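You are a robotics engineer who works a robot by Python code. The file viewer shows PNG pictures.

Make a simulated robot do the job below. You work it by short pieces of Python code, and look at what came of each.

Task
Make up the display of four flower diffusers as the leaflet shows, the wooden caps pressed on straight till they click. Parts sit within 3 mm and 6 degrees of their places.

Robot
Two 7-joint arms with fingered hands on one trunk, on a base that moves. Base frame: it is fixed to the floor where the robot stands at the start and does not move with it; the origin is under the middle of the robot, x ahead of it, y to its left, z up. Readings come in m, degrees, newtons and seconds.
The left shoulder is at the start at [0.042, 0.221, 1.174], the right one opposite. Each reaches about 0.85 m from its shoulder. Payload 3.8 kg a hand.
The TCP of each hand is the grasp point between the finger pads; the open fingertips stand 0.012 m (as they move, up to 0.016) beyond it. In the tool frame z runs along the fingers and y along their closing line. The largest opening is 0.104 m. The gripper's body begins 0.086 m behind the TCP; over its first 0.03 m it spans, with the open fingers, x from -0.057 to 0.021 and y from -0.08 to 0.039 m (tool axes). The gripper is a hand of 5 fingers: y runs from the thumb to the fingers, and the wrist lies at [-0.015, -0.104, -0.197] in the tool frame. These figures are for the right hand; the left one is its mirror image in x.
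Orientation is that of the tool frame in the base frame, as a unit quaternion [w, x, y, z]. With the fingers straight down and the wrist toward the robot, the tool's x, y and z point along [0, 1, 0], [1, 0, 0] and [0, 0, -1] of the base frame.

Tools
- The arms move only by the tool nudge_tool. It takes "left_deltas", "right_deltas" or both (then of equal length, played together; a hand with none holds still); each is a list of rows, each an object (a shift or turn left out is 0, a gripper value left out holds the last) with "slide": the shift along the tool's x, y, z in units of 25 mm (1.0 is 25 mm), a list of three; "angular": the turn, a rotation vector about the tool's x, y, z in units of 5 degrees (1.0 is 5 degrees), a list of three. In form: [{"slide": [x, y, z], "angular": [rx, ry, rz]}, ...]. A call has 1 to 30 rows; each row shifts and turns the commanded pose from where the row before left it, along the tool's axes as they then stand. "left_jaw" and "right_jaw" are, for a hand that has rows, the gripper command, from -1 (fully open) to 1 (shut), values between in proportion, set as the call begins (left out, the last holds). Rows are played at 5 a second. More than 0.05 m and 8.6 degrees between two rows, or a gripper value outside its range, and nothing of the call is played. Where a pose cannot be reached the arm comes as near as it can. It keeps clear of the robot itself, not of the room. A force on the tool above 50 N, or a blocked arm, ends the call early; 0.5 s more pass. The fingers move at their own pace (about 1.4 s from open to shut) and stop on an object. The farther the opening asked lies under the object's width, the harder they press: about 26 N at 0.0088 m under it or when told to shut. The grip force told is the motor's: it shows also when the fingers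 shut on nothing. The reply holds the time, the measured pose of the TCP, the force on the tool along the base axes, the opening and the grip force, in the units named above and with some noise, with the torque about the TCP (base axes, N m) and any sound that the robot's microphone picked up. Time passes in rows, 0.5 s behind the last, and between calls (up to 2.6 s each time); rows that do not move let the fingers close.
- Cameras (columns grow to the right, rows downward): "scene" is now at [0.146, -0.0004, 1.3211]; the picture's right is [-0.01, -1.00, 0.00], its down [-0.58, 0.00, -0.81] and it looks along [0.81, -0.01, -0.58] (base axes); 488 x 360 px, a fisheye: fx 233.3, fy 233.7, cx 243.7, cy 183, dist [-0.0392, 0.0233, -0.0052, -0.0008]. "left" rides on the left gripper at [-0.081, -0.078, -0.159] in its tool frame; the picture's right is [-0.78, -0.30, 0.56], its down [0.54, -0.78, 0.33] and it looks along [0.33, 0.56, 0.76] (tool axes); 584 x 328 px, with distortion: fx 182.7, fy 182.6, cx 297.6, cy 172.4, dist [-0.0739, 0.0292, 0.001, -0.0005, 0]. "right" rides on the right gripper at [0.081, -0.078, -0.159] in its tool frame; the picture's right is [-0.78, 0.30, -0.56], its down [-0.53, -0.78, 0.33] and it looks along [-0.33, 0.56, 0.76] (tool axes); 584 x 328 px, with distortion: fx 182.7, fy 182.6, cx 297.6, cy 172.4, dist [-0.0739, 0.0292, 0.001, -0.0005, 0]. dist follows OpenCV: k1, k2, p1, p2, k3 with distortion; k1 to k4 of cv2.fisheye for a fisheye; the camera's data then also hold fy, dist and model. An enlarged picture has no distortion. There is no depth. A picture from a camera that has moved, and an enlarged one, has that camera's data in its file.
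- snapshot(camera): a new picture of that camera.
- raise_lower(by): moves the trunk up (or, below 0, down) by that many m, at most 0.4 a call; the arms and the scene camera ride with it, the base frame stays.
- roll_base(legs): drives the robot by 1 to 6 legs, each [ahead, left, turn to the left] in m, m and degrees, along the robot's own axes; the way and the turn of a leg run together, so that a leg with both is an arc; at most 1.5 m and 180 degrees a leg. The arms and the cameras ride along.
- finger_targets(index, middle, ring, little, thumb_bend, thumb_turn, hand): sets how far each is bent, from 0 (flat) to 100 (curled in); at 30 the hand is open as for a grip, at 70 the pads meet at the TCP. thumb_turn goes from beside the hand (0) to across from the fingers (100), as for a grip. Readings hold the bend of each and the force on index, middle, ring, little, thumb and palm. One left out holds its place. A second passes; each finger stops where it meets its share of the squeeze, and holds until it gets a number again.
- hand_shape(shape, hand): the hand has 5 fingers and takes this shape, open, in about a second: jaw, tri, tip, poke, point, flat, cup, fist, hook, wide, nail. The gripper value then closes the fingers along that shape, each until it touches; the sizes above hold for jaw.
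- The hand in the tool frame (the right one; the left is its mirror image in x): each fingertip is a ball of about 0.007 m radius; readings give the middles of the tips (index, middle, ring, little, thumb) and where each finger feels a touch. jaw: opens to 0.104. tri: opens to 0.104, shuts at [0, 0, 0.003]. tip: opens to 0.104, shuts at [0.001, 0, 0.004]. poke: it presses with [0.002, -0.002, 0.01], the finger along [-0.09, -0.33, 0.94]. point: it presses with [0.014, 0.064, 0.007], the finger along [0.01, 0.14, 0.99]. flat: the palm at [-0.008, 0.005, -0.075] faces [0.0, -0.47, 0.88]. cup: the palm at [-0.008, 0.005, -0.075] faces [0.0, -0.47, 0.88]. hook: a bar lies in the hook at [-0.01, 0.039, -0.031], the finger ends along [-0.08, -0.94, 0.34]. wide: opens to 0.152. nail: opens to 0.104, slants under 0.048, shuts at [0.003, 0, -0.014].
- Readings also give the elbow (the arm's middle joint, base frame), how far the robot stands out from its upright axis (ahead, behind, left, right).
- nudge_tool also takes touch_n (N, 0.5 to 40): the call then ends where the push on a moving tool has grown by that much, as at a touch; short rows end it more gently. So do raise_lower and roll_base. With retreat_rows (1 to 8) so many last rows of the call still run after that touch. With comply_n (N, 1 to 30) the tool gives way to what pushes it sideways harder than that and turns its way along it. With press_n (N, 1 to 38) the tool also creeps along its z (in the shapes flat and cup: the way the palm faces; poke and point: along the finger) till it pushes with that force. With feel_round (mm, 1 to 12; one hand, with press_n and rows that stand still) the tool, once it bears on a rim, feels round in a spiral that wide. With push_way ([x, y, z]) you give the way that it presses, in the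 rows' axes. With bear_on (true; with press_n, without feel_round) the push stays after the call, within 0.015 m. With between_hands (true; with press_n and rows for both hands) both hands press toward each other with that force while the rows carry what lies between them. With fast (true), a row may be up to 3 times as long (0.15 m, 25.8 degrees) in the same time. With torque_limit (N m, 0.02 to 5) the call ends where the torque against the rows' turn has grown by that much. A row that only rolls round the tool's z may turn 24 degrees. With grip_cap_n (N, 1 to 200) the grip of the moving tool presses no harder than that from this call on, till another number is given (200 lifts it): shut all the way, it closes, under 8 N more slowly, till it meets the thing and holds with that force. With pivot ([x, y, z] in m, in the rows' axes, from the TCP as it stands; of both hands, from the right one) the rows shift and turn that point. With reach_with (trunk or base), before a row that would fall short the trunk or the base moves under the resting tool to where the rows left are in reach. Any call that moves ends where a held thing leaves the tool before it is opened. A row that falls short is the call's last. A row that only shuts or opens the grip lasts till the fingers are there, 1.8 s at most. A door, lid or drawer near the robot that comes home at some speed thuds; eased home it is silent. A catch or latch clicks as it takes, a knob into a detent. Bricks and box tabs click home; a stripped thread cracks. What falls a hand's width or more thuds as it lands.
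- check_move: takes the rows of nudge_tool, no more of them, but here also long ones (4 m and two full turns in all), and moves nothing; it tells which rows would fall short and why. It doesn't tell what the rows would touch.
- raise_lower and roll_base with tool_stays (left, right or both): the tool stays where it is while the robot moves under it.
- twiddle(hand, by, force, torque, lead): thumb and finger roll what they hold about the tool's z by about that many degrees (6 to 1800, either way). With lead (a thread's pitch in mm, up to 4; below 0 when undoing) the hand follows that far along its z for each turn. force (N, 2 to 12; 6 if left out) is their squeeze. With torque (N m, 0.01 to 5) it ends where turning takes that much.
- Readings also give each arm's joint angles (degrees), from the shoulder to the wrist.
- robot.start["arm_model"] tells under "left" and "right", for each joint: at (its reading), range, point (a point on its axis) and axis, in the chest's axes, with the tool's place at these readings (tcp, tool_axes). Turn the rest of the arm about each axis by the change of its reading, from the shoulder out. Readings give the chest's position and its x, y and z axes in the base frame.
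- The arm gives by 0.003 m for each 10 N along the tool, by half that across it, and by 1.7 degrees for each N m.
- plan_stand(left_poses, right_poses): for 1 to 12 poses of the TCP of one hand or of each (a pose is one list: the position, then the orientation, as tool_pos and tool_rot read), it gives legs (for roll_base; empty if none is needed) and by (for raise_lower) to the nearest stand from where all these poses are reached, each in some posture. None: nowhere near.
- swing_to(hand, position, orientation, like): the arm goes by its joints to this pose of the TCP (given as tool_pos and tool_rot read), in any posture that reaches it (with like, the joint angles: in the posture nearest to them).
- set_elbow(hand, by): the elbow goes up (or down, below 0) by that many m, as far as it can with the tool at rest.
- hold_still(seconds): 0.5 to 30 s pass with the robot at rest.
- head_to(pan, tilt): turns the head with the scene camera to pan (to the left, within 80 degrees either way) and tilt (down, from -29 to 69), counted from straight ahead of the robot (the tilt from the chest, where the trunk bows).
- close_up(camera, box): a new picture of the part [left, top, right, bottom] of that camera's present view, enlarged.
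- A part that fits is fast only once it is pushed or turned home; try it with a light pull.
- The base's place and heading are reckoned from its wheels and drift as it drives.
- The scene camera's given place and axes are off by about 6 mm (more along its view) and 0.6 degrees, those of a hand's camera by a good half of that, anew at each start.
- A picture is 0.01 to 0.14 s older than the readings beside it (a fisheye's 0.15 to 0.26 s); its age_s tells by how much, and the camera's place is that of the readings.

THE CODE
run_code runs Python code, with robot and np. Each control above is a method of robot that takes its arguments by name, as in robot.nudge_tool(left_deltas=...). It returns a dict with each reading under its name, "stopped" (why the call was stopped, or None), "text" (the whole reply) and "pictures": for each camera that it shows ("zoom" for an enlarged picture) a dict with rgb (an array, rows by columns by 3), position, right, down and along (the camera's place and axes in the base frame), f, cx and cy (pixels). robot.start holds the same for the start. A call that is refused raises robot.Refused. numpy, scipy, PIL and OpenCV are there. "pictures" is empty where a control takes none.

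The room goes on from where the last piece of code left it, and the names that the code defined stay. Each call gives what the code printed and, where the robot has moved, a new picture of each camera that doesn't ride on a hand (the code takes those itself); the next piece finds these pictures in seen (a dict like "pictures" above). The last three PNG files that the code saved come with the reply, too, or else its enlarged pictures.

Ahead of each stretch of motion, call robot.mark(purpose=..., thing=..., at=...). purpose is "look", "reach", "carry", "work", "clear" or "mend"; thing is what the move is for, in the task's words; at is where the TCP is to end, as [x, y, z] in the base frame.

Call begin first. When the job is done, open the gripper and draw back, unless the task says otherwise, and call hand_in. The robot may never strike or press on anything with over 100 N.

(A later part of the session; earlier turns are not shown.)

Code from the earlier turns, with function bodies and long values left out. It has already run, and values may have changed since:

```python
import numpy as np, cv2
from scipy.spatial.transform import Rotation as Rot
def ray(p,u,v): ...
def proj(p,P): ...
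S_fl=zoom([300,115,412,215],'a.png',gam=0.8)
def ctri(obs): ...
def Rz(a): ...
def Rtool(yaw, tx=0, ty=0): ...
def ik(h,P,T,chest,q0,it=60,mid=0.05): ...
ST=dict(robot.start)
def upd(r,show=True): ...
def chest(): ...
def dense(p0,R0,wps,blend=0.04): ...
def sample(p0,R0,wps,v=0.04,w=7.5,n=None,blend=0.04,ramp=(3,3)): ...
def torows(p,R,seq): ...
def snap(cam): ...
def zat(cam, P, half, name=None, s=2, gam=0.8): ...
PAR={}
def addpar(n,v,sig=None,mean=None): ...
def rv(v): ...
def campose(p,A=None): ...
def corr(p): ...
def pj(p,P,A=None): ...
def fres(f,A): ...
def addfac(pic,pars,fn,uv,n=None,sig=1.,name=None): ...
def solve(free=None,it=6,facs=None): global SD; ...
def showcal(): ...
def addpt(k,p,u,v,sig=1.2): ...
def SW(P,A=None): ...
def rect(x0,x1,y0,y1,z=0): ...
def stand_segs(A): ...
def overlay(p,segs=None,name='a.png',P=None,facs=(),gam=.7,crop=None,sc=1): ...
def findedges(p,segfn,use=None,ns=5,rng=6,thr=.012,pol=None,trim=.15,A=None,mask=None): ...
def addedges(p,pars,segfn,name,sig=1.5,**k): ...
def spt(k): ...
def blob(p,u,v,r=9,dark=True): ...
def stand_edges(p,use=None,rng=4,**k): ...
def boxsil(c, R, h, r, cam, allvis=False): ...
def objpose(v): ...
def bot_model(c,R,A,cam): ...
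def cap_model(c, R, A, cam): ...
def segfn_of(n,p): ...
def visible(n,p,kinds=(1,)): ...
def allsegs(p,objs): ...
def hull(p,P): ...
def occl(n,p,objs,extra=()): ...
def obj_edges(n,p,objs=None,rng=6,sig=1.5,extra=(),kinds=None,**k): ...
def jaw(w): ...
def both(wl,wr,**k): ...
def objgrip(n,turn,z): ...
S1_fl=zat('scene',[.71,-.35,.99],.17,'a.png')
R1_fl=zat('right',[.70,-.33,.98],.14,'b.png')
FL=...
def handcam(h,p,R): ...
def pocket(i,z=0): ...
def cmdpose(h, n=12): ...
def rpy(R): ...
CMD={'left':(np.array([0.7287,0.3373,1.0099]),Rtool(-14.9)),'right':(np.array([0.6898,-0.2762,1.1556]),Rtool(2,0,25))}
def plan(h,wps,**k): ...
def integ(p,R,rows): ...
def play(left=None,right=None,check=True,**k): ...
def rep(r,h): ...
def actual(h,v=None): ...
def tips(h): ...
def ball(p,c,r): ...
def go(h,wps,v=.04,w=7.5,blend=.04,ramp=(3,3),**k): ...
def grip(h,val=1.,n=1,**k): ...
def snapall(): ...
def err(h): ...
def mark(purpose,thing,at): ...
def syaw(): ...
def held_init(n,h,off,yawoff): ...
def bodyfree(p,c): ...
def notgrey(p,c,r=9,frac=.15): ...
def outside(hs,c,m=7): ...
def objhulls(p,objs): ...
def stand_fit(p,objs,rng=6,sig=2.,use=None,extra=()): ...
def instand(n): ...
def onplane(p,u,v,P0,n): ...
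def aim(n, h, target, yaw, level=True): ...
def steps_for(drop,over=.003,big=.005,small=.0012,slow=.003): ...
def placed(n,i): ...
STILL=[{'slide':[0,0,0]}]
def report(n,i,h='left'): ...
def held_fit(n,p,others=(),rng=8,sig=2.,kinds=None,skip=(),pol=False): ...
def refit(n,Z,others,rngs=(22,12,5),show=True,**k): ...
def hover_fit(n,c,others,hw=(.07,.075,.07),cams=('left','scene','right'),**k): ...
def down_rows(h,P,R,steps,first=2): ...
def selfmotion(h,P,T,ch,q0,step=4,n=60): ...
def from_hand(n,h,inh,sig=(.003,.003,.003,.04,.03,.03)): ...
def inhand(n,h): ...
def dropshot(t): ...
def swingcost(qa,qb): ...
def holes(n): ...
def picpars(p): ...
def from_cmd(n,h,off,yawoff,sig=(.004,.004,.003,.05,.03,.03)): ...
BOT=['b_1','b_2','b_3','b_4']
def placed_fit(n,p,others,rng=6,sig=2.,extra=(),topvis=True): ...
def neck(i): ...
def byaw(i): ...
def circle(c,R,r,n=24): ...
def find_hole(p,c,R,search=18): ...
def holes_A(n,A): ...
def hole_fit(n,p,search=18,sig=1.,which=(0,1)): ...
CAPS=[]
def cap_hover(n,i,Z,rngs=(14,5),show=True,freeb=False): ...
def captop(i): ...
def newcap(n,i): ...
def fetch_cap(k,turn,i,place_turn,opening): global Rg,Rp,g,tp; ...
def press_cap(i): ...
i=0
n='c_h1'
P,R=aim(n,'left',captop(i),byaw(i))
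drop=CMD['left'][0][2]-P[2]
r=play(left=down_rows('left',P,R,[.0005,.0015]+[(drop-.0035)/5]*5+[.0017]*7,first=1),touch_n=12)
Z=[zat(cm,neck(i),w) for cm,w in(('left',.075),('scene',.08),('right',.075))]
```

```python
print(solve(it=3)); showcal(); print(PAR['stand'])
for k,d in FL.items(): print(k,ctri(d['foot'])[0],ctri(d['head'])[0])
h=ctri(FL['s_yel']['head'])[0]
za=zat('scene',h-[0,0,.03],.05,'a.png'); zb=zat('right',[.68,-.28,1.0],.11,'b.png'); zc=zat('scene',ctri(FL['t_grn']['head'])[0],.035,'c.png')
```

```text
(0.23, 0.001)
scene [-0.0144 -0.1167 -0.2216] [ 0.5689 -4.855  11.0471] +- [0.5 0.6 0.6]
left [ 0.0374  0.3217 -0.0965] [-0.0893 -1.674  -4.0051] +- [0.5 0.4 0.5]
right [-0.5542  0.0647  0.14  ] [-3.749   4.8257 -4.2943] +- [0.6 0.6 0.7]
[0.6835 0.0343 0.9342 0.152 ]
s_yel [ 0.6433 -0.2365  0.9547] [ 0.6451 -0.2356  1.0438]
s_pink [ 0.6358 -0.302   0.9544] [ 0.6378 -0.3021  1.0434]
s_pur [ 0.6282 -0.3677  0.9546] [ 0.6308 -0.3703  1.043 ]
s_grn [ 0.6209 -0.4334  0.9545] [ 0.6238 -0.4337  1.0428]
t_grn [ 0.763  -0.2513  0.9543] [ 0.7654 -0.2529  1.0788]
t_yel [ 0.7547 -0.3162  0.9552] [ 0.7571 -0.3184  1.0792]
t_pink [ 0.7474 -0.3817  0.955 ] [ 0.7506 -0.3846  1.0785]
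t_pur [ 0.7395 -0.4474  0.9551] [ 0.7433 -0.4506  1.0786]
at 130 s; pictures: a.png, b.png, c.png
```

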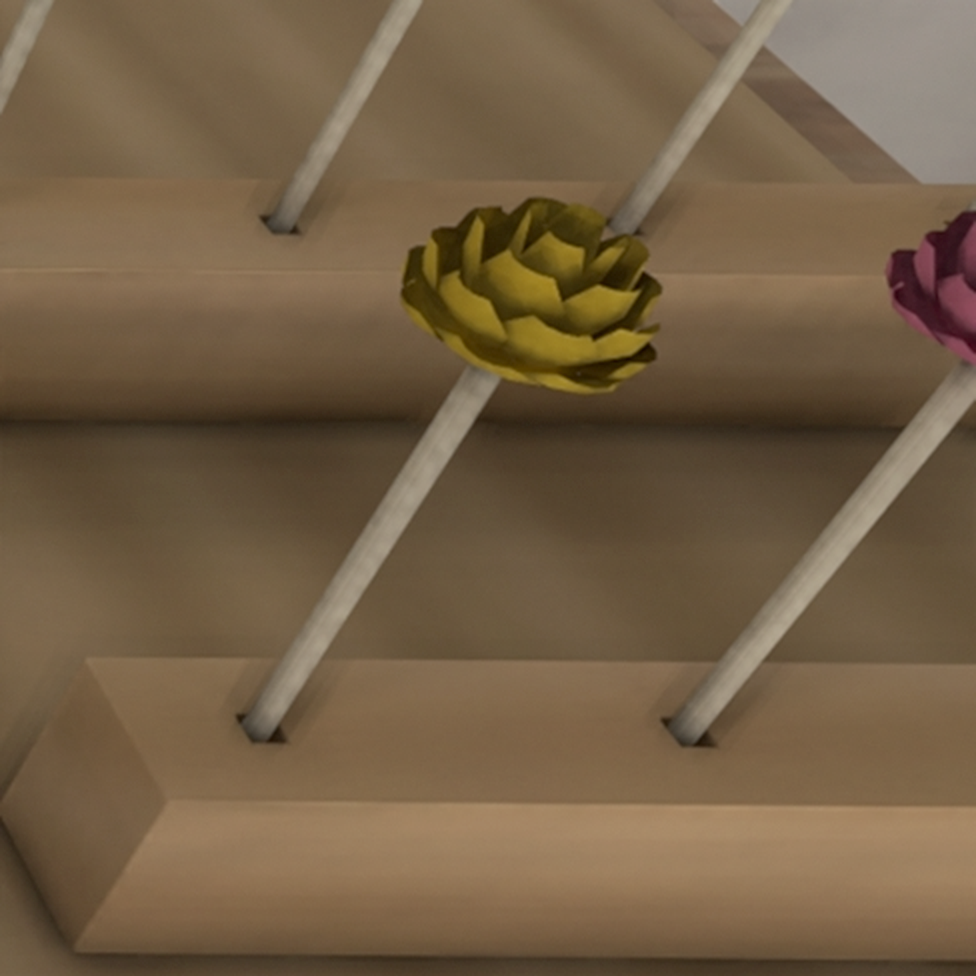

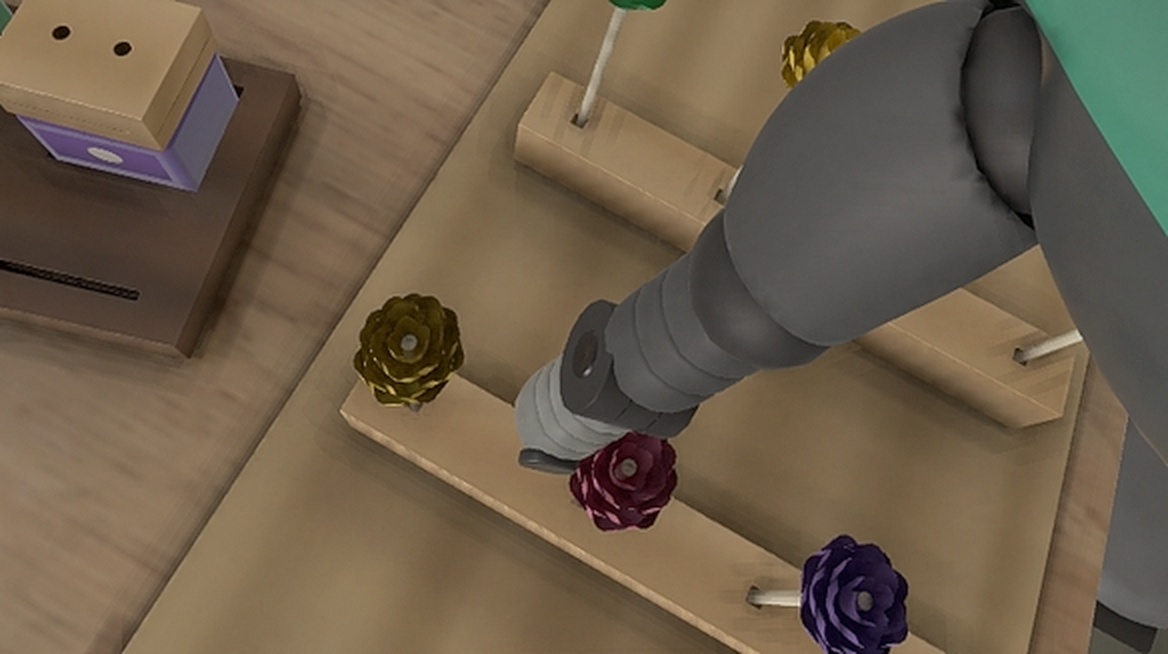

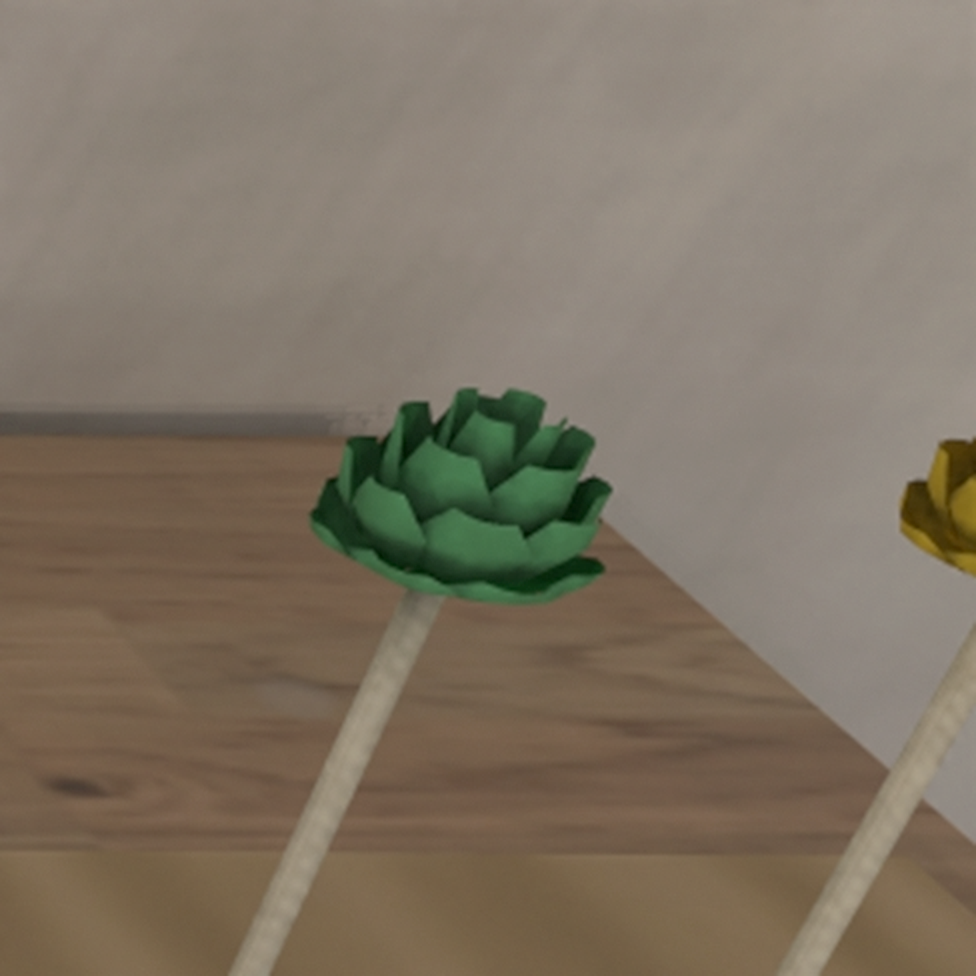

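```python
addpar('fdim',[.002],[.001])
def fdir(v): d=np.array([v[3],v[4],1.]); return d/np.linalg.norm(d)
def stem_segs(n,p,s0,s1):
    cam=campose(p)[0]
    def sf(A):
        v=A[n]; d=fdir(v); a=v[:3]-d*s0; b=v[:3]-d*s1; nn=np.cross(d,a-cam); nn*=A['fdim'][0]/np.linalg.norm(nn)
        return np.array([[a+nn,b+nn],[a-nn,b-nn]])
    return sf
def stem_fit(n,p,s0,s1,rng=6,sig=1.,ns=10,mask=None):
    sf=stem_segs(n,p,s0,s1); S=sf(PAR); cen=pj(p,S.reshape(-1,3).mean(0))[0]
    def polf(i):
        a,b=pj(p,S[i]); e=b-a; return 1 if np.array([-e[1],e[0]])@(cen-a)>0 else -1
    return addedges(p,[n,'fdim'],sf,n+'stem',rng=rng,ns=ns,sig=sig,pol=polf,trim=0.,thr=.008,mask=lambda c:bodyfree(p,c) and (mask is None or mask(c)))
for k,d in FL.items():
    f,h=ctri(d['foot'])[0],ctri(d['head'])[0]; addpar('f_'+k,[f[0],f[1],1.043 if k[0]=='s' else 1.079,0,0],[.005,.005,1e-6,.03,.03])
    for p,u,v in d['foot']: addfac(p,['f_'+k],lambda A,k=k:A['f_'+k][:3]-fdir(A['f_'+k])*(A['f_'+k][2]-.9547),[u,v],sig=2.5,name='foot')
    for p,u,v in d['head']: addfac(p,['f_'+k],lambda A,k=k:A['f_'+k][:3],[u,v],sig=6,name='head')
FN=['f_'+k for k in FL]; print(solve(free=FN))
ZF=[zat('scene',[.70,-.28,1.0],.08),zat('scene',[.68,-.41,1.0],.07)]
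for rng in(7,4):
    F={}
    for p in [S_fl,S1_fl,R1_fl,za,zb]+ZF:
        F[id(p)]=[]
        for n in FN:
            if p is R1_fl and n not in('f_s_yel','f_t_grn'): continue
            if p is zb and n not in('f_t_grn',): continue
            F[id(p)].append(stem_fit(n,p,.03,PAR[n][2]-.960,rng=rng,sig=1.5))
    print(solve(free=FN+['fdim']+[picpars(za)[1]],it=4))
print(PAR['fdim'])
for n in FN: print(n,PAR[n][:3],np.degrees(PAR[n][3:]),SD[n][:2]*1000)
def on_stem(p,u,v,n):
    o,d=ray(corr(p),u,v); a=PAR[n][:3]; e=fdir(PAR[n]); t=np.linalg.lstsq(np.c_[d,-e],a-o,rcond=None)[0]; return t[1],np.linalg.norm(o+d*t[0]-a-e*t[1])
print('stem top',on_stem(zb,865,601,'f_s_pur'),on_stem(zb,629,466,'f_s_pink'),on_stem(zb,408,343,'f_s_yel'))
def rings(n,spec): return sum([list(np.stack([C[:-1],C[1:]],1)) for C in [circle(PAR[n][:3]+[0,0,z],np.eye(3),r) for z,r in spec]],[])
overlay(zc,rings('f_t_grn',[(-.005,.016),(.0,.016),(.012,.005)])+list(stem_segs('f_t_grn',zc,0,.1)(PAR)),'a.png')
overlay(za,rings('f_s_yel',[(-.005,.016),(.0,.016),(.012,.005)])+list(stem_segs('f_s_yel',za,0,.088)(PAR)),'b.png',facs=F[id(za)])
overlay(R1_fl,rings('f_s_yel',[(-.005,.016),(.0,.016),(.012,.005)])+list(stem_segs('f_s_yel',R1_fl,0,.088)(PAR)),'c.png',facs=F[id(R1_fl)]);
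```

```text
(0.21, 0.0)
(0.42, 0.013)
(0.42, 0.0)
[0.0017]
f_s_yel [ 0.6453 -0.2356  1.043 ] [0.9741 0.3417] [0.3116 0.4049]
f_s_pink [ 0.6382 -0.3023  1.043 ] [ 1.1508 -0.3255] [0.4434 0.6599]
f_s_pur [ 0.6301 -0.3699  1.043 ] [ 0.8589 -1.1666] [0.4416 0.7265]
f_s_grn [ 0.6235 -0.4338  1.043 ] [ 1.2631 -0.1242] [0.4708 0.8508]
f_t_grn [ 0.7649 -0.253   1.079 ] [ 1.0914 -1.4227] [0.326  0.2822]
f_t_yel [ 0.757  -0.3185  1.079 ] [ 0.7621 -1.1735] [0.8004 0.791 ]
f_t_pink [ 0.7491 -0.3838  1.079 ] [ 0.3904 -0.8405] [0.7285 0.8554]
f_t_pur [ 0.741  -0.4488  1.079 ] [ 0.3121 -0.6617] [0.7475 0.9755]
stem top (np.float64(0.006661377397449317), np.float64(0.0002597975329395976)) (np.float64(0.007384193898865672), np.float64(0.0001495109202878289)) (np.float64(0.005372670947000756), np.float64(0.000611978150332467))
at 130 s; pictures: a.png, b.png, c.png
```

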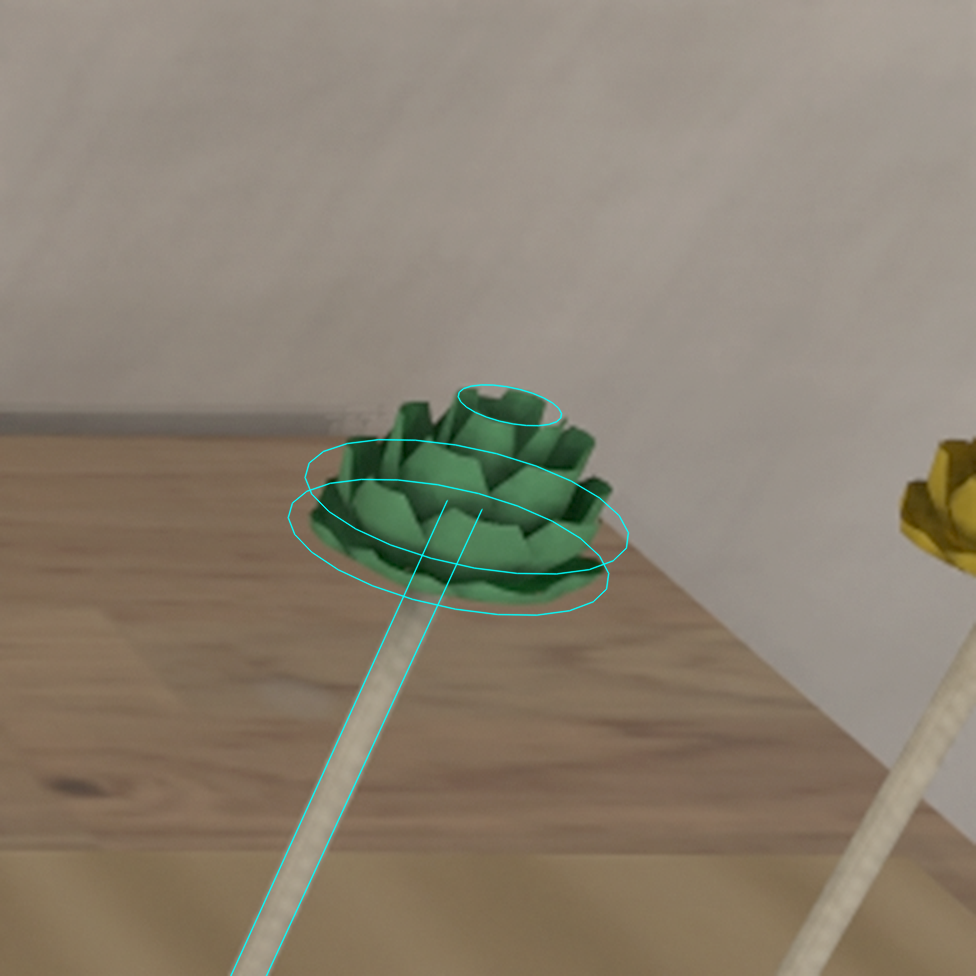

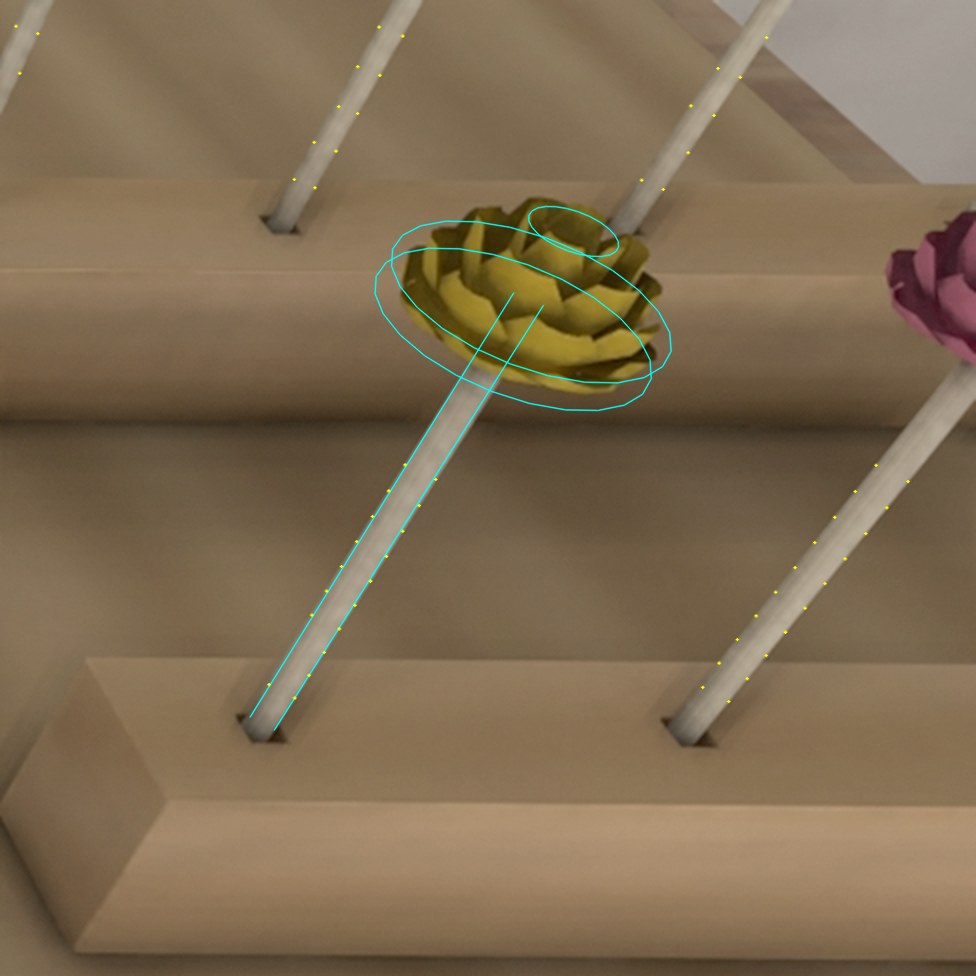

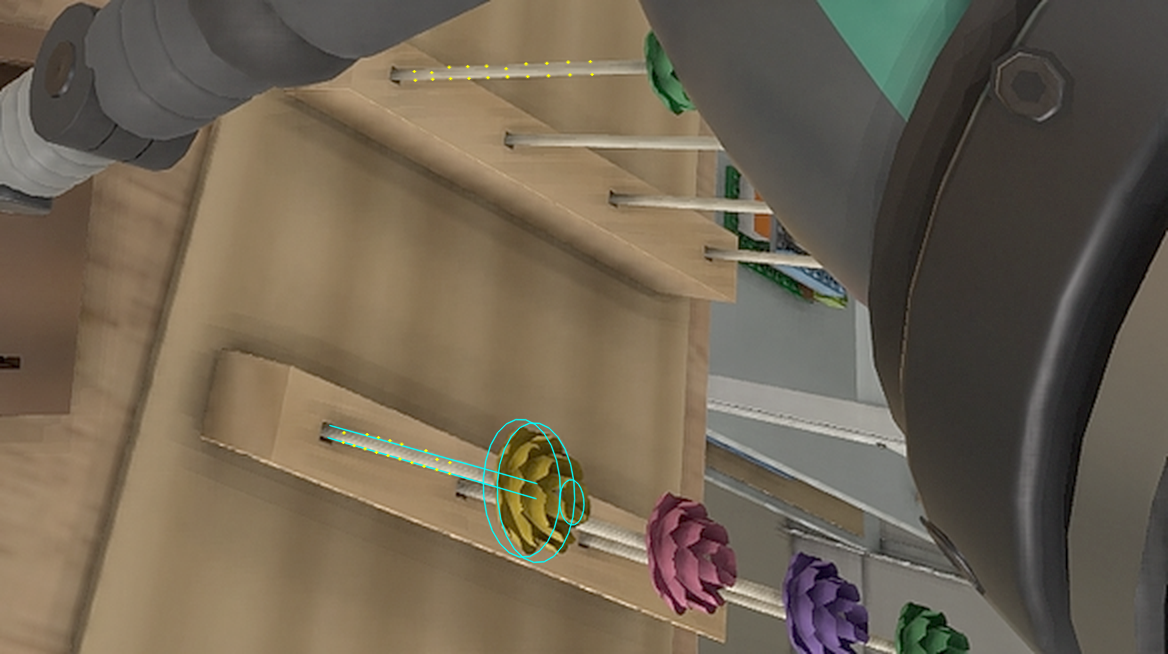

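```python
ch=chest(); qR=ST['right_joint angles']; qL=ST['left_joint angles']
def chest_dz(dz):
    # from the two heights seen so far
    pitch=np.degrees(np.arcsin(.159))-dz*62; pos=ch[0]+Rz(-6.1)@[-dz*.3,0,dz]
    return pos,Rz(-6.1)@Rot.from_euler('y',pitch,degrees=True).as_matrix()
def bestq(h,nm,p,R,c,q0):
    q,e,a,el=ik(h,p,R,c,q0,mid=0)
    sm=selfmotion(h,p,R,c,q,step=10,n=8); b=max(sm,key=lambda s:s[2]); print(f'{nm:8s}',np.round(q).astype(int),round(e,1),'best',np.round(b[0]).astype(int),np.round(b[1],2),round(b[2]))
for dz in(0,.1):
    c=chest_dz(dz); print('dz',dz)
    for nm,p,yaw in [('s_yel',[.645,-.236,1.048],-10),('s_grn',[.623,-.434,1.048],-25),('t_pur',[.741,-.449,1.085],-25),('t_grn up',[.765,-.253,1.17],-10),('p1 hi',[.664,.17,1.18],9),('p1 lo',[.664,.15,1.055],9),('p4 hi',[.70,-.08,1.18],9),('p4 lo',[.70,-.10,1.055],9)]: bestq('right',nm,p,Rtool(yaw),c,qR)
    for nm,p,yaw in [('lemon',[.64,.31,.95],-6),('mint',[.665,.505,.95],-6),('s1',[.601,.149,.95],9),('s2',[.614,.066,.95],9),('s4',[.64,-.1,.95],9)]: bestq('left',nm,p,Rtool(yaw,-5),c,qL)
c=chest_dz(.1)
for p,yaw,tx,ty in [([.72,.38,1.03],-70,-20,0),([.72,.37,1.03],-45,0,-25),([.70,.37,1.04],-25,0,-35),([.72,.36,1.03],-60,-25,-15)]:
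    R=Rtool(yaw,tx,ty); bestq('left',str((yaw,tx,ty)),p,R,c,qL); q=handcam('left',p,R)
    print(q['position'],np.round(proj(q,[pocket(0,.072),pocket(0,.23),pocket(3,.072),pocket(3,.23)])).tolist())
```

```text
dz 0
s_yel    [  78   82  -44  136 -105   89 -126] 0.0 best [  50   67  -12  136 -113  103 -130] [ 0.36 -0.43  1.06] 8
s_grn    [  70  109  -46  120  -95   69 -143] 0.0 best [  50  119  -33  120  -88   58 -142] [ 0.19 -0.41  1.24] 24
t_pur    [  84   75  -46   94 -113   88 -149] 0.0 best [ 128   79  -98   94 -103   79 -147] [ 0.33 -0.44  1.17] 25
t_grn up [ 100   52  -50   98 -112  104 -142] 0.0 best [ 139   59 -100   98  -91   84 -138] [ 0.4  -0.4   1.24] 31
p1 hi    [ 119    0  -65   92 -106  105 -108] 0.0 best [ 139    6  -84   92  -86   87 -106] [ 0.51 -0.18  1.32] 28
p1 lo    [ 103    7  -72  109 -118  102 -101] 0.0 best [132  11 -95 109 -96  77 -93] [ 0.53 -0.21  1.28] 34
p4 hi    [ 105   39  -51  110 -102  106 -131] 0.0 best [ 138   48  -90  110  -83   83 -130] [ 0.43 -0.37  1.26] 32
p4 lo    [  88   52  -54  125 -111   93 -130] 0.0 best [  88   52  -54  125 -111   93 -130] [ 0.46 -0.39  1.11] 19
lemon    [109 113 -97 144  60 -65  49] 87.7 best [ 157  122 -140  155   54  -83   39] [0.31 0.55 1.  ] -11
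mint     [111 125 -96 127  85 -55   3] 0.0 best [ 60 130 -66 127 106 -27  -1] [0.24 0.53 1.25] 17
s1       [ 111   51  -97  144   58 -104  115] 60.0 best [ 156   33 -131  154   73  -73  130] [0.5  0.41 1.33] -10
s2       [ 111   28  -96  139   61 -106  123] 0.0 best [ 154   13 -123  139   82  -69  135] [0.51 0.31 1.36] 5
s4       [ 110   -3  -96  104   63 -103  119] 0.0 best [ 121   -5 -103  104   73  -94  123] [0.59 0.2  1.23] 18
dz 0.1
s_yel    [  60   82  -54  135 -121   75 -122] 0.0 best [  22   61  -10  135 -132   92 -134] [ 0.3  -0.41  1.11] 9
s_grn    [  55  104  -56  119 -109   55 -135] 0.0 best [  20  119  -31  119 -101   39 -129] [ 0.21 -0.41  1.36] 25
t_pur    [  67   75  -51   93 -116   73 -145] 0.0 best [ 111   78 -104   93 -108   64 -142] [ 0.31 -0.44  1.26] 30
t_grn up [  83   57  -55  102 -116   90 -139] 0.0 best [ 124   61 -106  102  -99   72 -133] [ 0.38 -0.41  1.31] 39
p1 hi    [ 101    4  -73   99 -116   98 -105] 0.0 best [ 122    7  -92   99  -97   80 -100] [ 0.51 -0.19  1.38] 30
p1 lo    [  85   10  -80  108 -132   94 -102] 0.0 best [ 102   11  -94  108 -119   81  -93] [ 0.54 -0.21  1.28] 34
p4 hi    [  87   46  -58  117 -111   94 -131] 0.0 best [  99   49  -71  117 -105   86 -128] [ 0.44 -0.38  1.26] 27
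p4 lo    [  70   54  -62  124 -124   81 -130] 0.0 best [  49   42  -38  124 -135   94 -141] [ 0.42 -0.35  1.09] 20
lemon    [  93   99 -114  144   32  -53   66] 10.2 best [ 129  106 -147  145   33  -58   57] [0.3  0.57 1.18] -1
mint     [  93  116 -107  121   73  -34   11] 0.0 best [ 116  121 -122  121   70  -44    6] [0.22 0.56 1.17] 23
s1       [  95   46 -115  144   34  -96  119] 5.9 best [ 113   38 -130  145   41  -87  130] [0.55 0.42 1.3 ] -1
s2       [  95   26 -111  132   43  -97  125] 0.0 best [ 129    6 -133  132   61  -70  145] [0.55 0.27 1.39] 12
s4       [  94   -5 -106   97   52  -94  121] 0.0 best [  94   -5 -106   97   52  -94  121] [0.58 0.2  1.23] 18
(-70, -20, 0) [ 110   92 -115   97  145  -59  -79] 0.0 best [ 117   92 -122   97  144  -60  -79] [0.35 0.58 1.23] 20
[0.6002 0.4723 1.1527] [[355.0, 94.0], [298.0, -2.0], [340.0, 58.0], [305.0, -3.0]]
(-45, 0, -25) [ 102   84 -104   93  132  -65  -33] 0.0 best [ 55  83 -53  93 125 -69 -30] [0.39 0.57 1.21] 39
[0.6605 0.4208 1.2083] [[395.0, 107.0], [451.0, -58.0], [400.0, 34.0], [444.0, -112.0]]
(-25, 0, -35) [ 105   96 -107  103  131  -56  -15] 0.0 best [ 105   96 -107  103  131  -56  -15] [0.33 0.58 1.22] 33
[0.6398 0.4255 1.2167] [[412.0, 147.0], [504.0, 23.0], [448.0, 84.0], [534.0, -31.0]]
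(-60, -25, -15) [ 112   92 -121   97  153  -55  -69] 0.0 best [ 126   92 -135   97  152  -55  -68] [0.35 0.58 1.22] 12
[0.6082 0.4547 1.1583] [[384.0, 123.0], [362.0, 8.0], [380.0, 79.0], [367.0, 8.0]]
at 130 s; pictures: none, as the robot has not moved
```

```python
FY=-15
def fgrip(n): return PAR[n][:3]+[0,0,.0055],Rtool(FY)
g,Rg=fgrip('f_s_yel')
Lp,LR=np.array([.835,.335,1.025]),Rtool(-65,-20,0)
q=handcam('left',Lp,LR); print(q['position'],np.round(proj(q,[pocket(0,.072),pocket(0,.16),pocket(3,.072),pocket(3,.16)])).tolist())
p0,R0_=CMD['left']
rl_,rr_=both([(p0+[0,0,.055],R0_,.025),(Lp,LR)],[(g+[0,0,.075],Rg,.03),(g+[0,0,.035],Rg)])
rl_=STILL+rl_+STILL; rr_=STILL+rr_+STILL
c=robot.check_move(left_deltas=rl_,right_deltas=rr_); print(len(rl_),c['text'][:300]); assert 'every row' in c['text']
mark('reach','short yellow flower',g)
r=upd(robot.hand_shape(shape='tri',hand='right')); print(ST['right_fingertips'])
play(left=rl_,right=rr_,left_jaw=jaw(.060),right_jaw=jaw(.052),check=False)
snapall(); print(actual('right')[0],ST['right_fingertips'])
z=zat('right',PAR['f_s_yel'][:3]-[0,0,.02],.06); T=tips('right')
overlay(z,rings('f_s_yel',[(-.002,.015),(.012,.005)])+list(stem_segs('f_s_yel',z,0,.088)(PAR))+sum([ball(z,T[i],.007) for i in(0,1,4)],[]),'a.png')
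z2=zat('scene',PAR['f_s_yel'][:3],.06); overlay(z2,rings('f_s_yel',[(-.002,.015),(.012,.005)])+sum([ball(z2,T[i],.007) for i in(0,1,4)],[]),'b.png')
z3=zat('left',SW([0,.02,.07]),.1); overlay(z3,allsegs(z3,CAPS),'c.png');
```

```text
[0.7076 0.4165 1.1477] [[463.0, 56.0], [455.0, -48.0], [403.0, 19.0], [388.0, -32.0]]
16 every row is in reach
left fingertips at the last pose, as now bent (base frame): [[0.837, 0.31, 1.029], [0.852, 0.317, 1.029], [0.846, 0.37, 1.085], [0.856, 0.378, 1.089], [0.824, 0.359, 1.012]]
right fingertips at the last pose, as now bent (base frame): [[0.703, -0.245, 1.08], [0.699, -0.262, 1.0
[[0.0085, 0.0571, 0.0028], [-0.009, 0.059, 0.0038], [-0.0252, -0.0073, -0.0501], [-0.0367, -0.0074, -0.0561], [0.0005, -0.059, 0.0021]]
t 134.9 stopped: None | left [0.8362 0.3353 1.0227] [ -0.23 -20.36 -65.19] F [-0.4, -0.6, -0.4] T [-0.02, -0.04, -0.04] w 0.0606 g 0.0 ff [0.0, 0.0, 0.1, 0.0, 0.1, 0.0] q [ 98  76 -81  85 136 -63 -59] elbow [0.46 0.55 1.13] chest z 1.1352
   cmd [0.835 0.335 1.025] [  0. -20. -65.]
t 134.9 stopped: None | right [ 0.6456 -0.2351  1.083 ] [  0.05   0.25 -14.95] F [0.4, -0.1, 0.2] T [-0.01, 0.01, 0.01] w 0.0513 g 0.1 ff [0.0, 0.0, 0.1, 0.0, 0.0, 0.1] q [  86   76  -44  133 -103   99 -122] elbow [ 0.35 -0.44  1.13] chest z 1.1352
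   cmd [ 0.6453 -0.2356  1.0835] [ -0.   0. -15.]
[ 0.645  -0.2354  1.084 ] [[0.0086, 0.0328, 0.0044], [-0.0085, 0.0329, 0.0044], [-0.0253, -0.0071, -0.0549], [-0.0356, -0.0078, -0.0613], [0.001, -0.0341, 0.0023]]
at 135 s; pictures: scene, a.png, b.png, c.png
```

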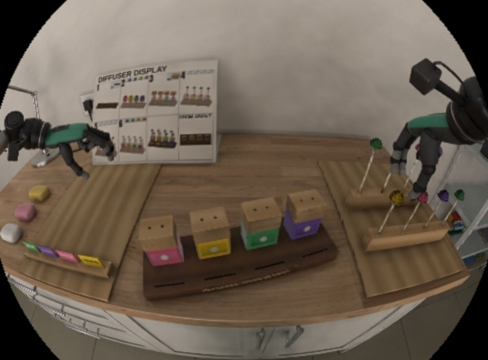

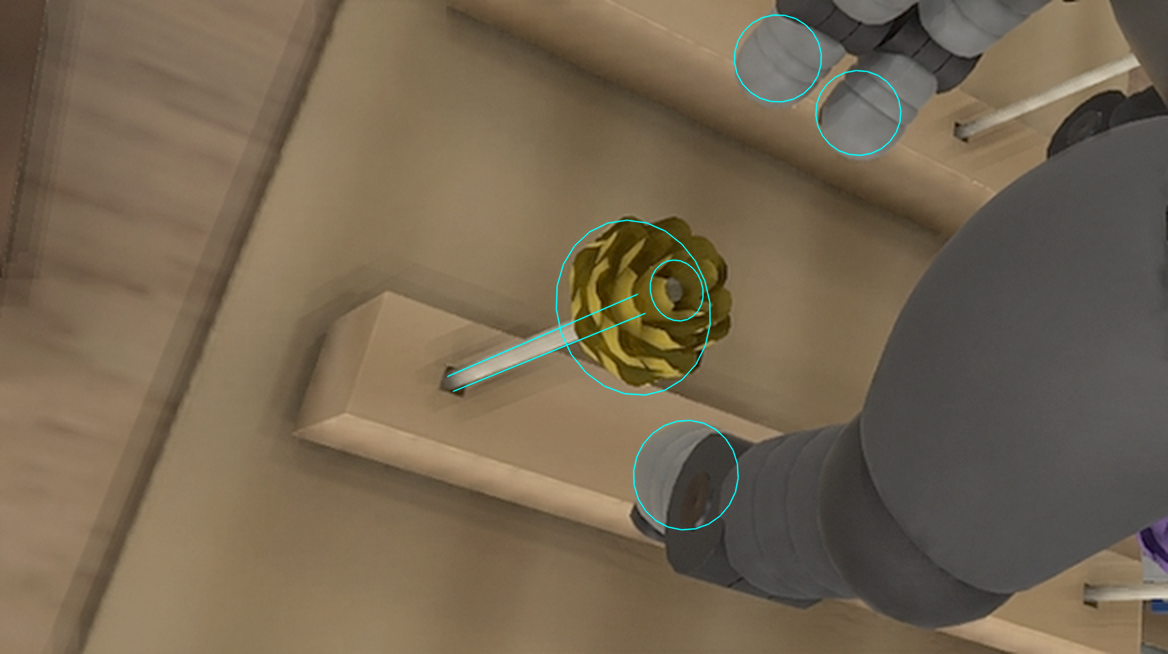

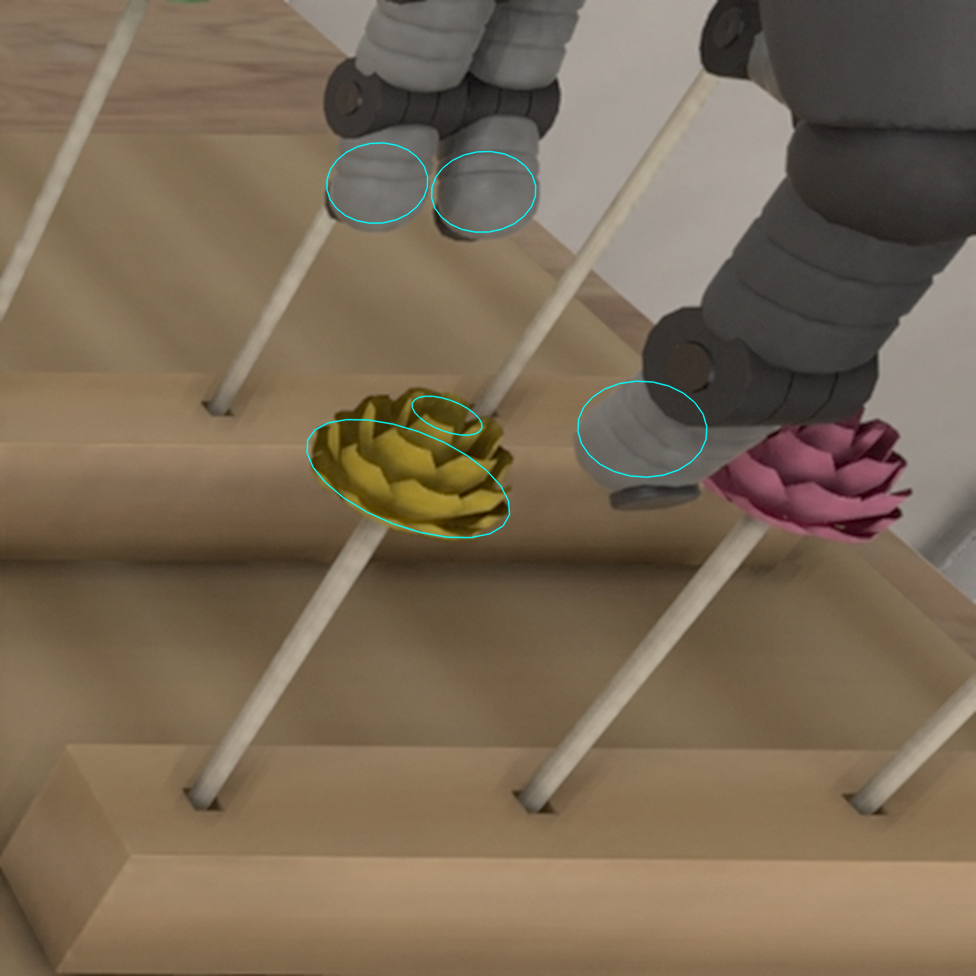

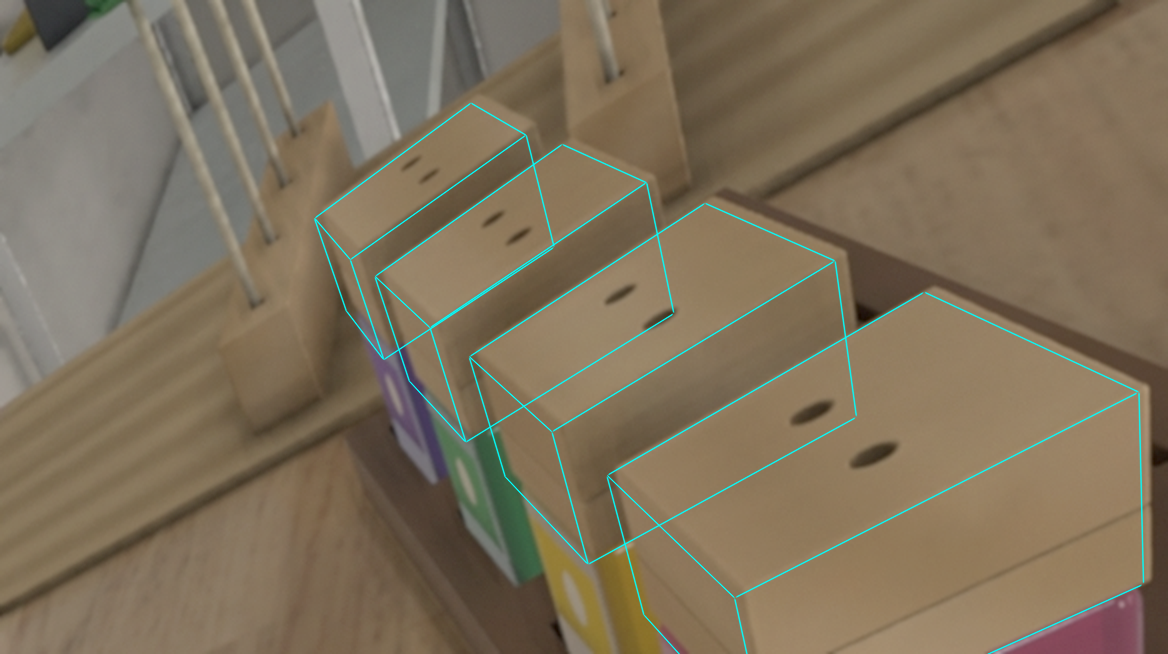

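```python
for i in range(4): addpar('c_%d'%(i+1),PAR['c_%d'%(i+1)][:4].tolist()+[0,0],[.002,.002,.002,.05,.003,.003])
CAPS=['c_1','c_2','c_3','c_4']
ZC=[zat('scene',SW([0,y,.06]),.085) for y in(.084,-.084)]+[zat('left',SW([0,.075,.07]),.06),zat('left',SW([0,-.08,.07]),.06),zat('right',SW([0,-.06,.07]),.07)]
shots=list({picpars(p)[1] for p in ZC})
def near(n,p,L): c=campose(p)[0][:2]; return [o for o in L if o!=n and np.linalg.norm(PAR[o][:2]-c)<np.linalg.norm(PAR[n][:2]-c)-.02]
for rng in(14,8,4):
    F=[]
    for p in ZC:
        f=[hole_fit(n,p,search=rng+8,sig=.8) for n in CAPS]+[held_fit(n,p,near(n,p,CAPS),rng=rng,sig=2.5,kinds=(1,)) for n in CAPS]
        if p['cam']!='left': f.append(stand_fit(p,BOT+CAPS,rng=5))
        F.append(f)
    print(solve(free=CAPS+shots,it=5),[[0 if f is None else len(f['uv']) for f in ff] for ff in F])
for i,n in enumerate(CAPS): report(n,i,None); print(SD[n][:3]*1000)
for s in shots: print(s,np.degrees(PAR[s][:3]),PAR[s][3:]*1000)
for j,nm in zip((0,2,4),('a.png','b.png','c.png')): overlay(ZC[j],allsegs(ZC[j],CAPS),nm,facs=F[j],P=np.concatenate([holes(n) for n in CAPS]))
```

```text
(0.14, 0.03) [[2, 2, 0, 0, 30, 30, 0, 0, 18], [0, 0, 2, 2, 0, 0, 29, 28, 14], [2, 2, 2, 2, 10, 16, 14, 8], [0, 1, 2, 0, 0, 5, 6, 6], [0, 0, 2, 1, 0, 0, 23, 15, 0]]
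(0.12, 0.0) [[2, 2, 0, 0, 30, 30, 0, 0, 17], [0, 0, 2, 2, 0, 0, 25, 28, 14], [2, 2, 2, 2, 15, 19, 17, 10], [0, 2, 2, 2, 0, 6, 16, 16], [0, 0, 2, 1, 0, 0, 25, 15, 0]]
(0.12, 0.0) [[2, 2, 0, 0, 29, 30, 0, 0, 17], [0, 0, 2, 2, 0, 0, 23, 28, 14], [2, 2, 2, 2, 15, 22, 17, 10], [0, 2, 2, 2, 0, 7, 16, 16], [0, 0, 2, 1, 0, 0, 26, 15, 0]]
in stand mm [-0.5308  0.3274 72.2556] yaw -1.03 tilt [-0.1006 -0.0086]
[0.2515 0.1923 0.302 ]
in stand mm [-0.6135  0.3132 72.2889] yaw 0.21 tilt [-0.0579  0.049 ]
[0.245  0.1593 0.3009]
in stand mm [ 0.1011 -0.1609 72.2857] yaw -0.33 tilt [-0.0575 -0.0628]
[0.2571 0.1701 0.3117]
in stand mm [-0.6658  0.5869 72.2649] yaw -1.12 tilt [-0.0318 -0.0386]
[0.2789 0.1939 0.3251]
('shot', 'right', '134.9') [ 0.0204  0.0297 -0.008 ] [-0.9099  0.6894 -0.275 ]
('shot', 'left', '134.9') [-0.0111 -0.0162  0.1121] [ 0.7662  0.1859 -0.2066]
('shot', 'scene', '134.9') [ 0.012  -0.0072 -0.0197] [ 0.0758 -0.1076  0.0663]
at 135 s; pictures: a.png, b.png, c.png
```

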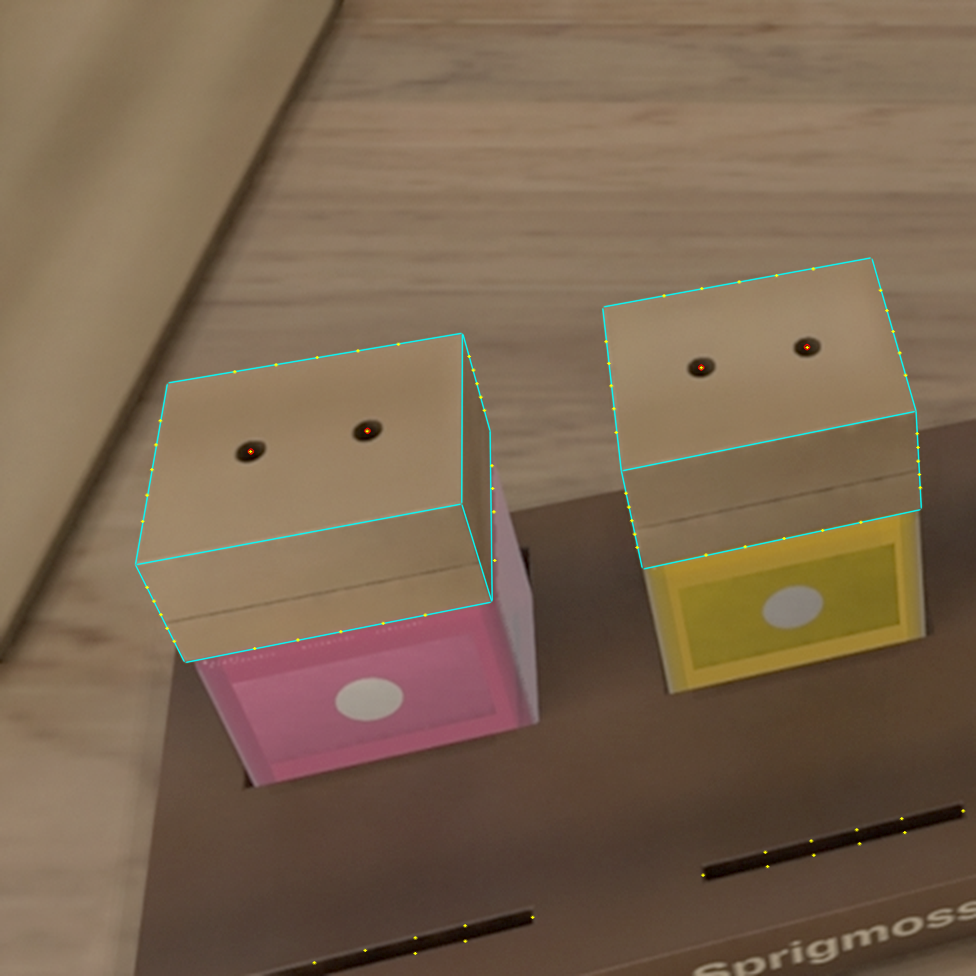

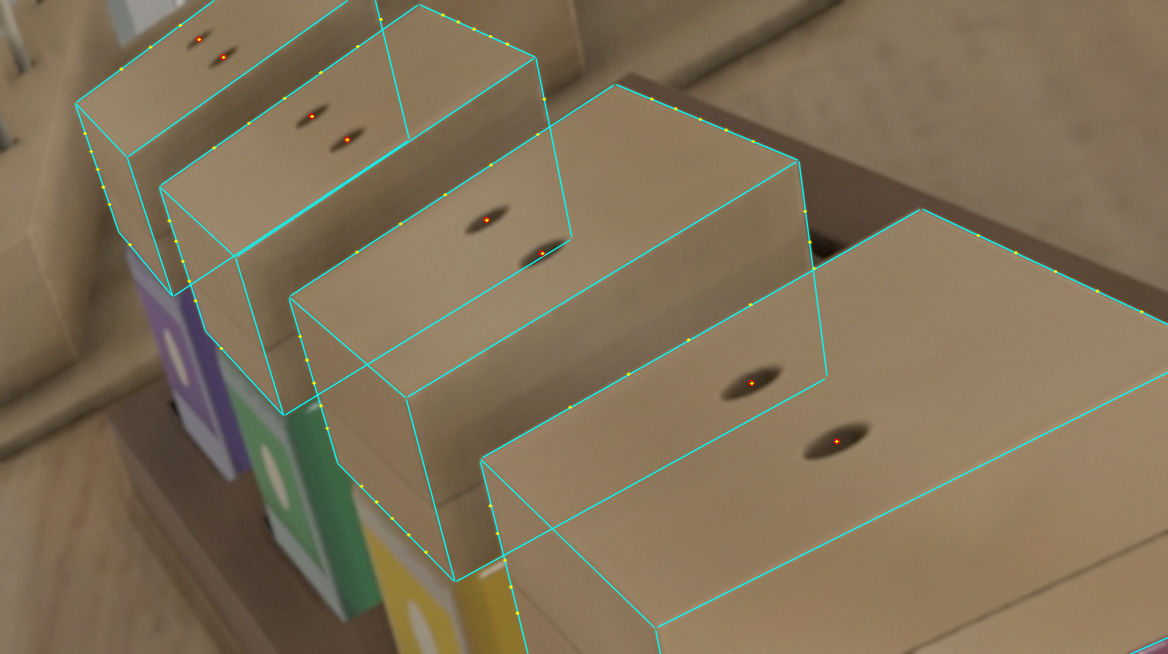

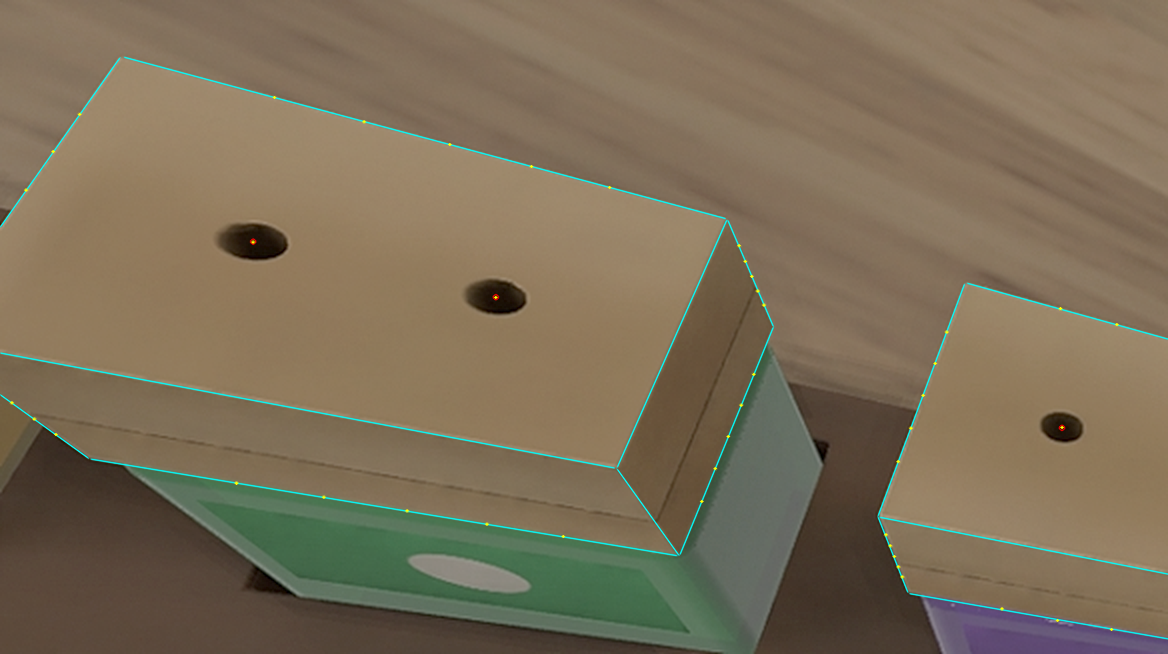

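```python
n='f_s_yel'
stem_fit(n,z,.03,.083,rng=6,sig=1.5); stem_fit(n,z2,.02,.083,rng=6,sig=1.5); print(solve(free=[n,picpars(z)[1]],it=4),PAR[n])
def fgrip(n): return PAR[n][:3]+[0,0,.0065],Rtool(FY)
g,Rg=fgrip(n)
mark('reach','short yellow flower',g)
go('right',[(g,Rg)],v=.015,ramp=(1,2))
grip('right',1.,n=2,grip_cap_n=4)
print(ST['right_fingertips'])
snapall(); T=tips('right')
z=zat('right',PAR[n][:3]-[0,0,.02],.06); overlay(z,rings(n,[(.003,.015)])+list(stem_segs(n,z,0,.088)(PAR))+sum([ball(z,T[i],.007) for i in(0,1,4)],[]),'a.png')
z2=zat('scene',PAR[n][:3]-[0,0,.02],.06); overlay(z2,rings(n,[(.003,.015)])+list(stem_segs(n,z2,0,.088)(PAR))+sum([ball(z2,T[i],.007) for i in(0,1,4)],[]),'b.png');
```

```text
(0.31, 0.0) [ 0.6454 -0.2354  1.043   0.0177  0.0078]
t 135.9 stopped: None | right [ 0.6451 -0.2339  1.0496] [  0.05   0.25 -14.95] F [0.6, 0.3, 0.1] T [0.04, 0.0, -0.03] w 0.0513 g 0.0 ff [0.0, 0.0, 0.0, 0.0, 0.0, 0.0] q [  81   79  -46  136 -106   94 -120] elbow [ 0.34 -0.45  1.13] chest z 1.1352
   cmd [ 0.6454 -0.2354  1.0495] [  0.   0. -15.]
t 137.8 stopped: None | right [ 0.6452 -0.2338  1.0501] [  0.05   0.25 -14.95] F [-0.6, -0.5, 0.4] T [-0.02, -0.01, -0.02] w 0.0156 g 3.9 ff [3.0, 2.3, 0.1, 0.1, 5.0, 0.0] q [  81   79  -46  136 -106   94 -120] elbow [ 0.34 -0.45  1.13] chest z 1.1352
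   left_mean force : [-0.01, -0.12, -0.12]
   right_mean force : [0.11, -0.22, 0.29]
   right_touch : [[0.0061, 0.009, 0.0064], [-0.0078, 0.0116, 0.0045], None, None, [-0.0003, -0.0144, 0.0048]]
   cmd [ 0.6454 -0.2354  1.0495] [  0.   0. -15.]
[[0.0091, 0.0128, 0.0052], [-0.0086, 0.0163, 0.0044], [-0.0247, -0.007, -0.0591], [-0.0362, -0.008, -0.0652], [-0.0006, -0.02, 0.0032]]
at 138 s; pictures: scene, a.png, b.png
```

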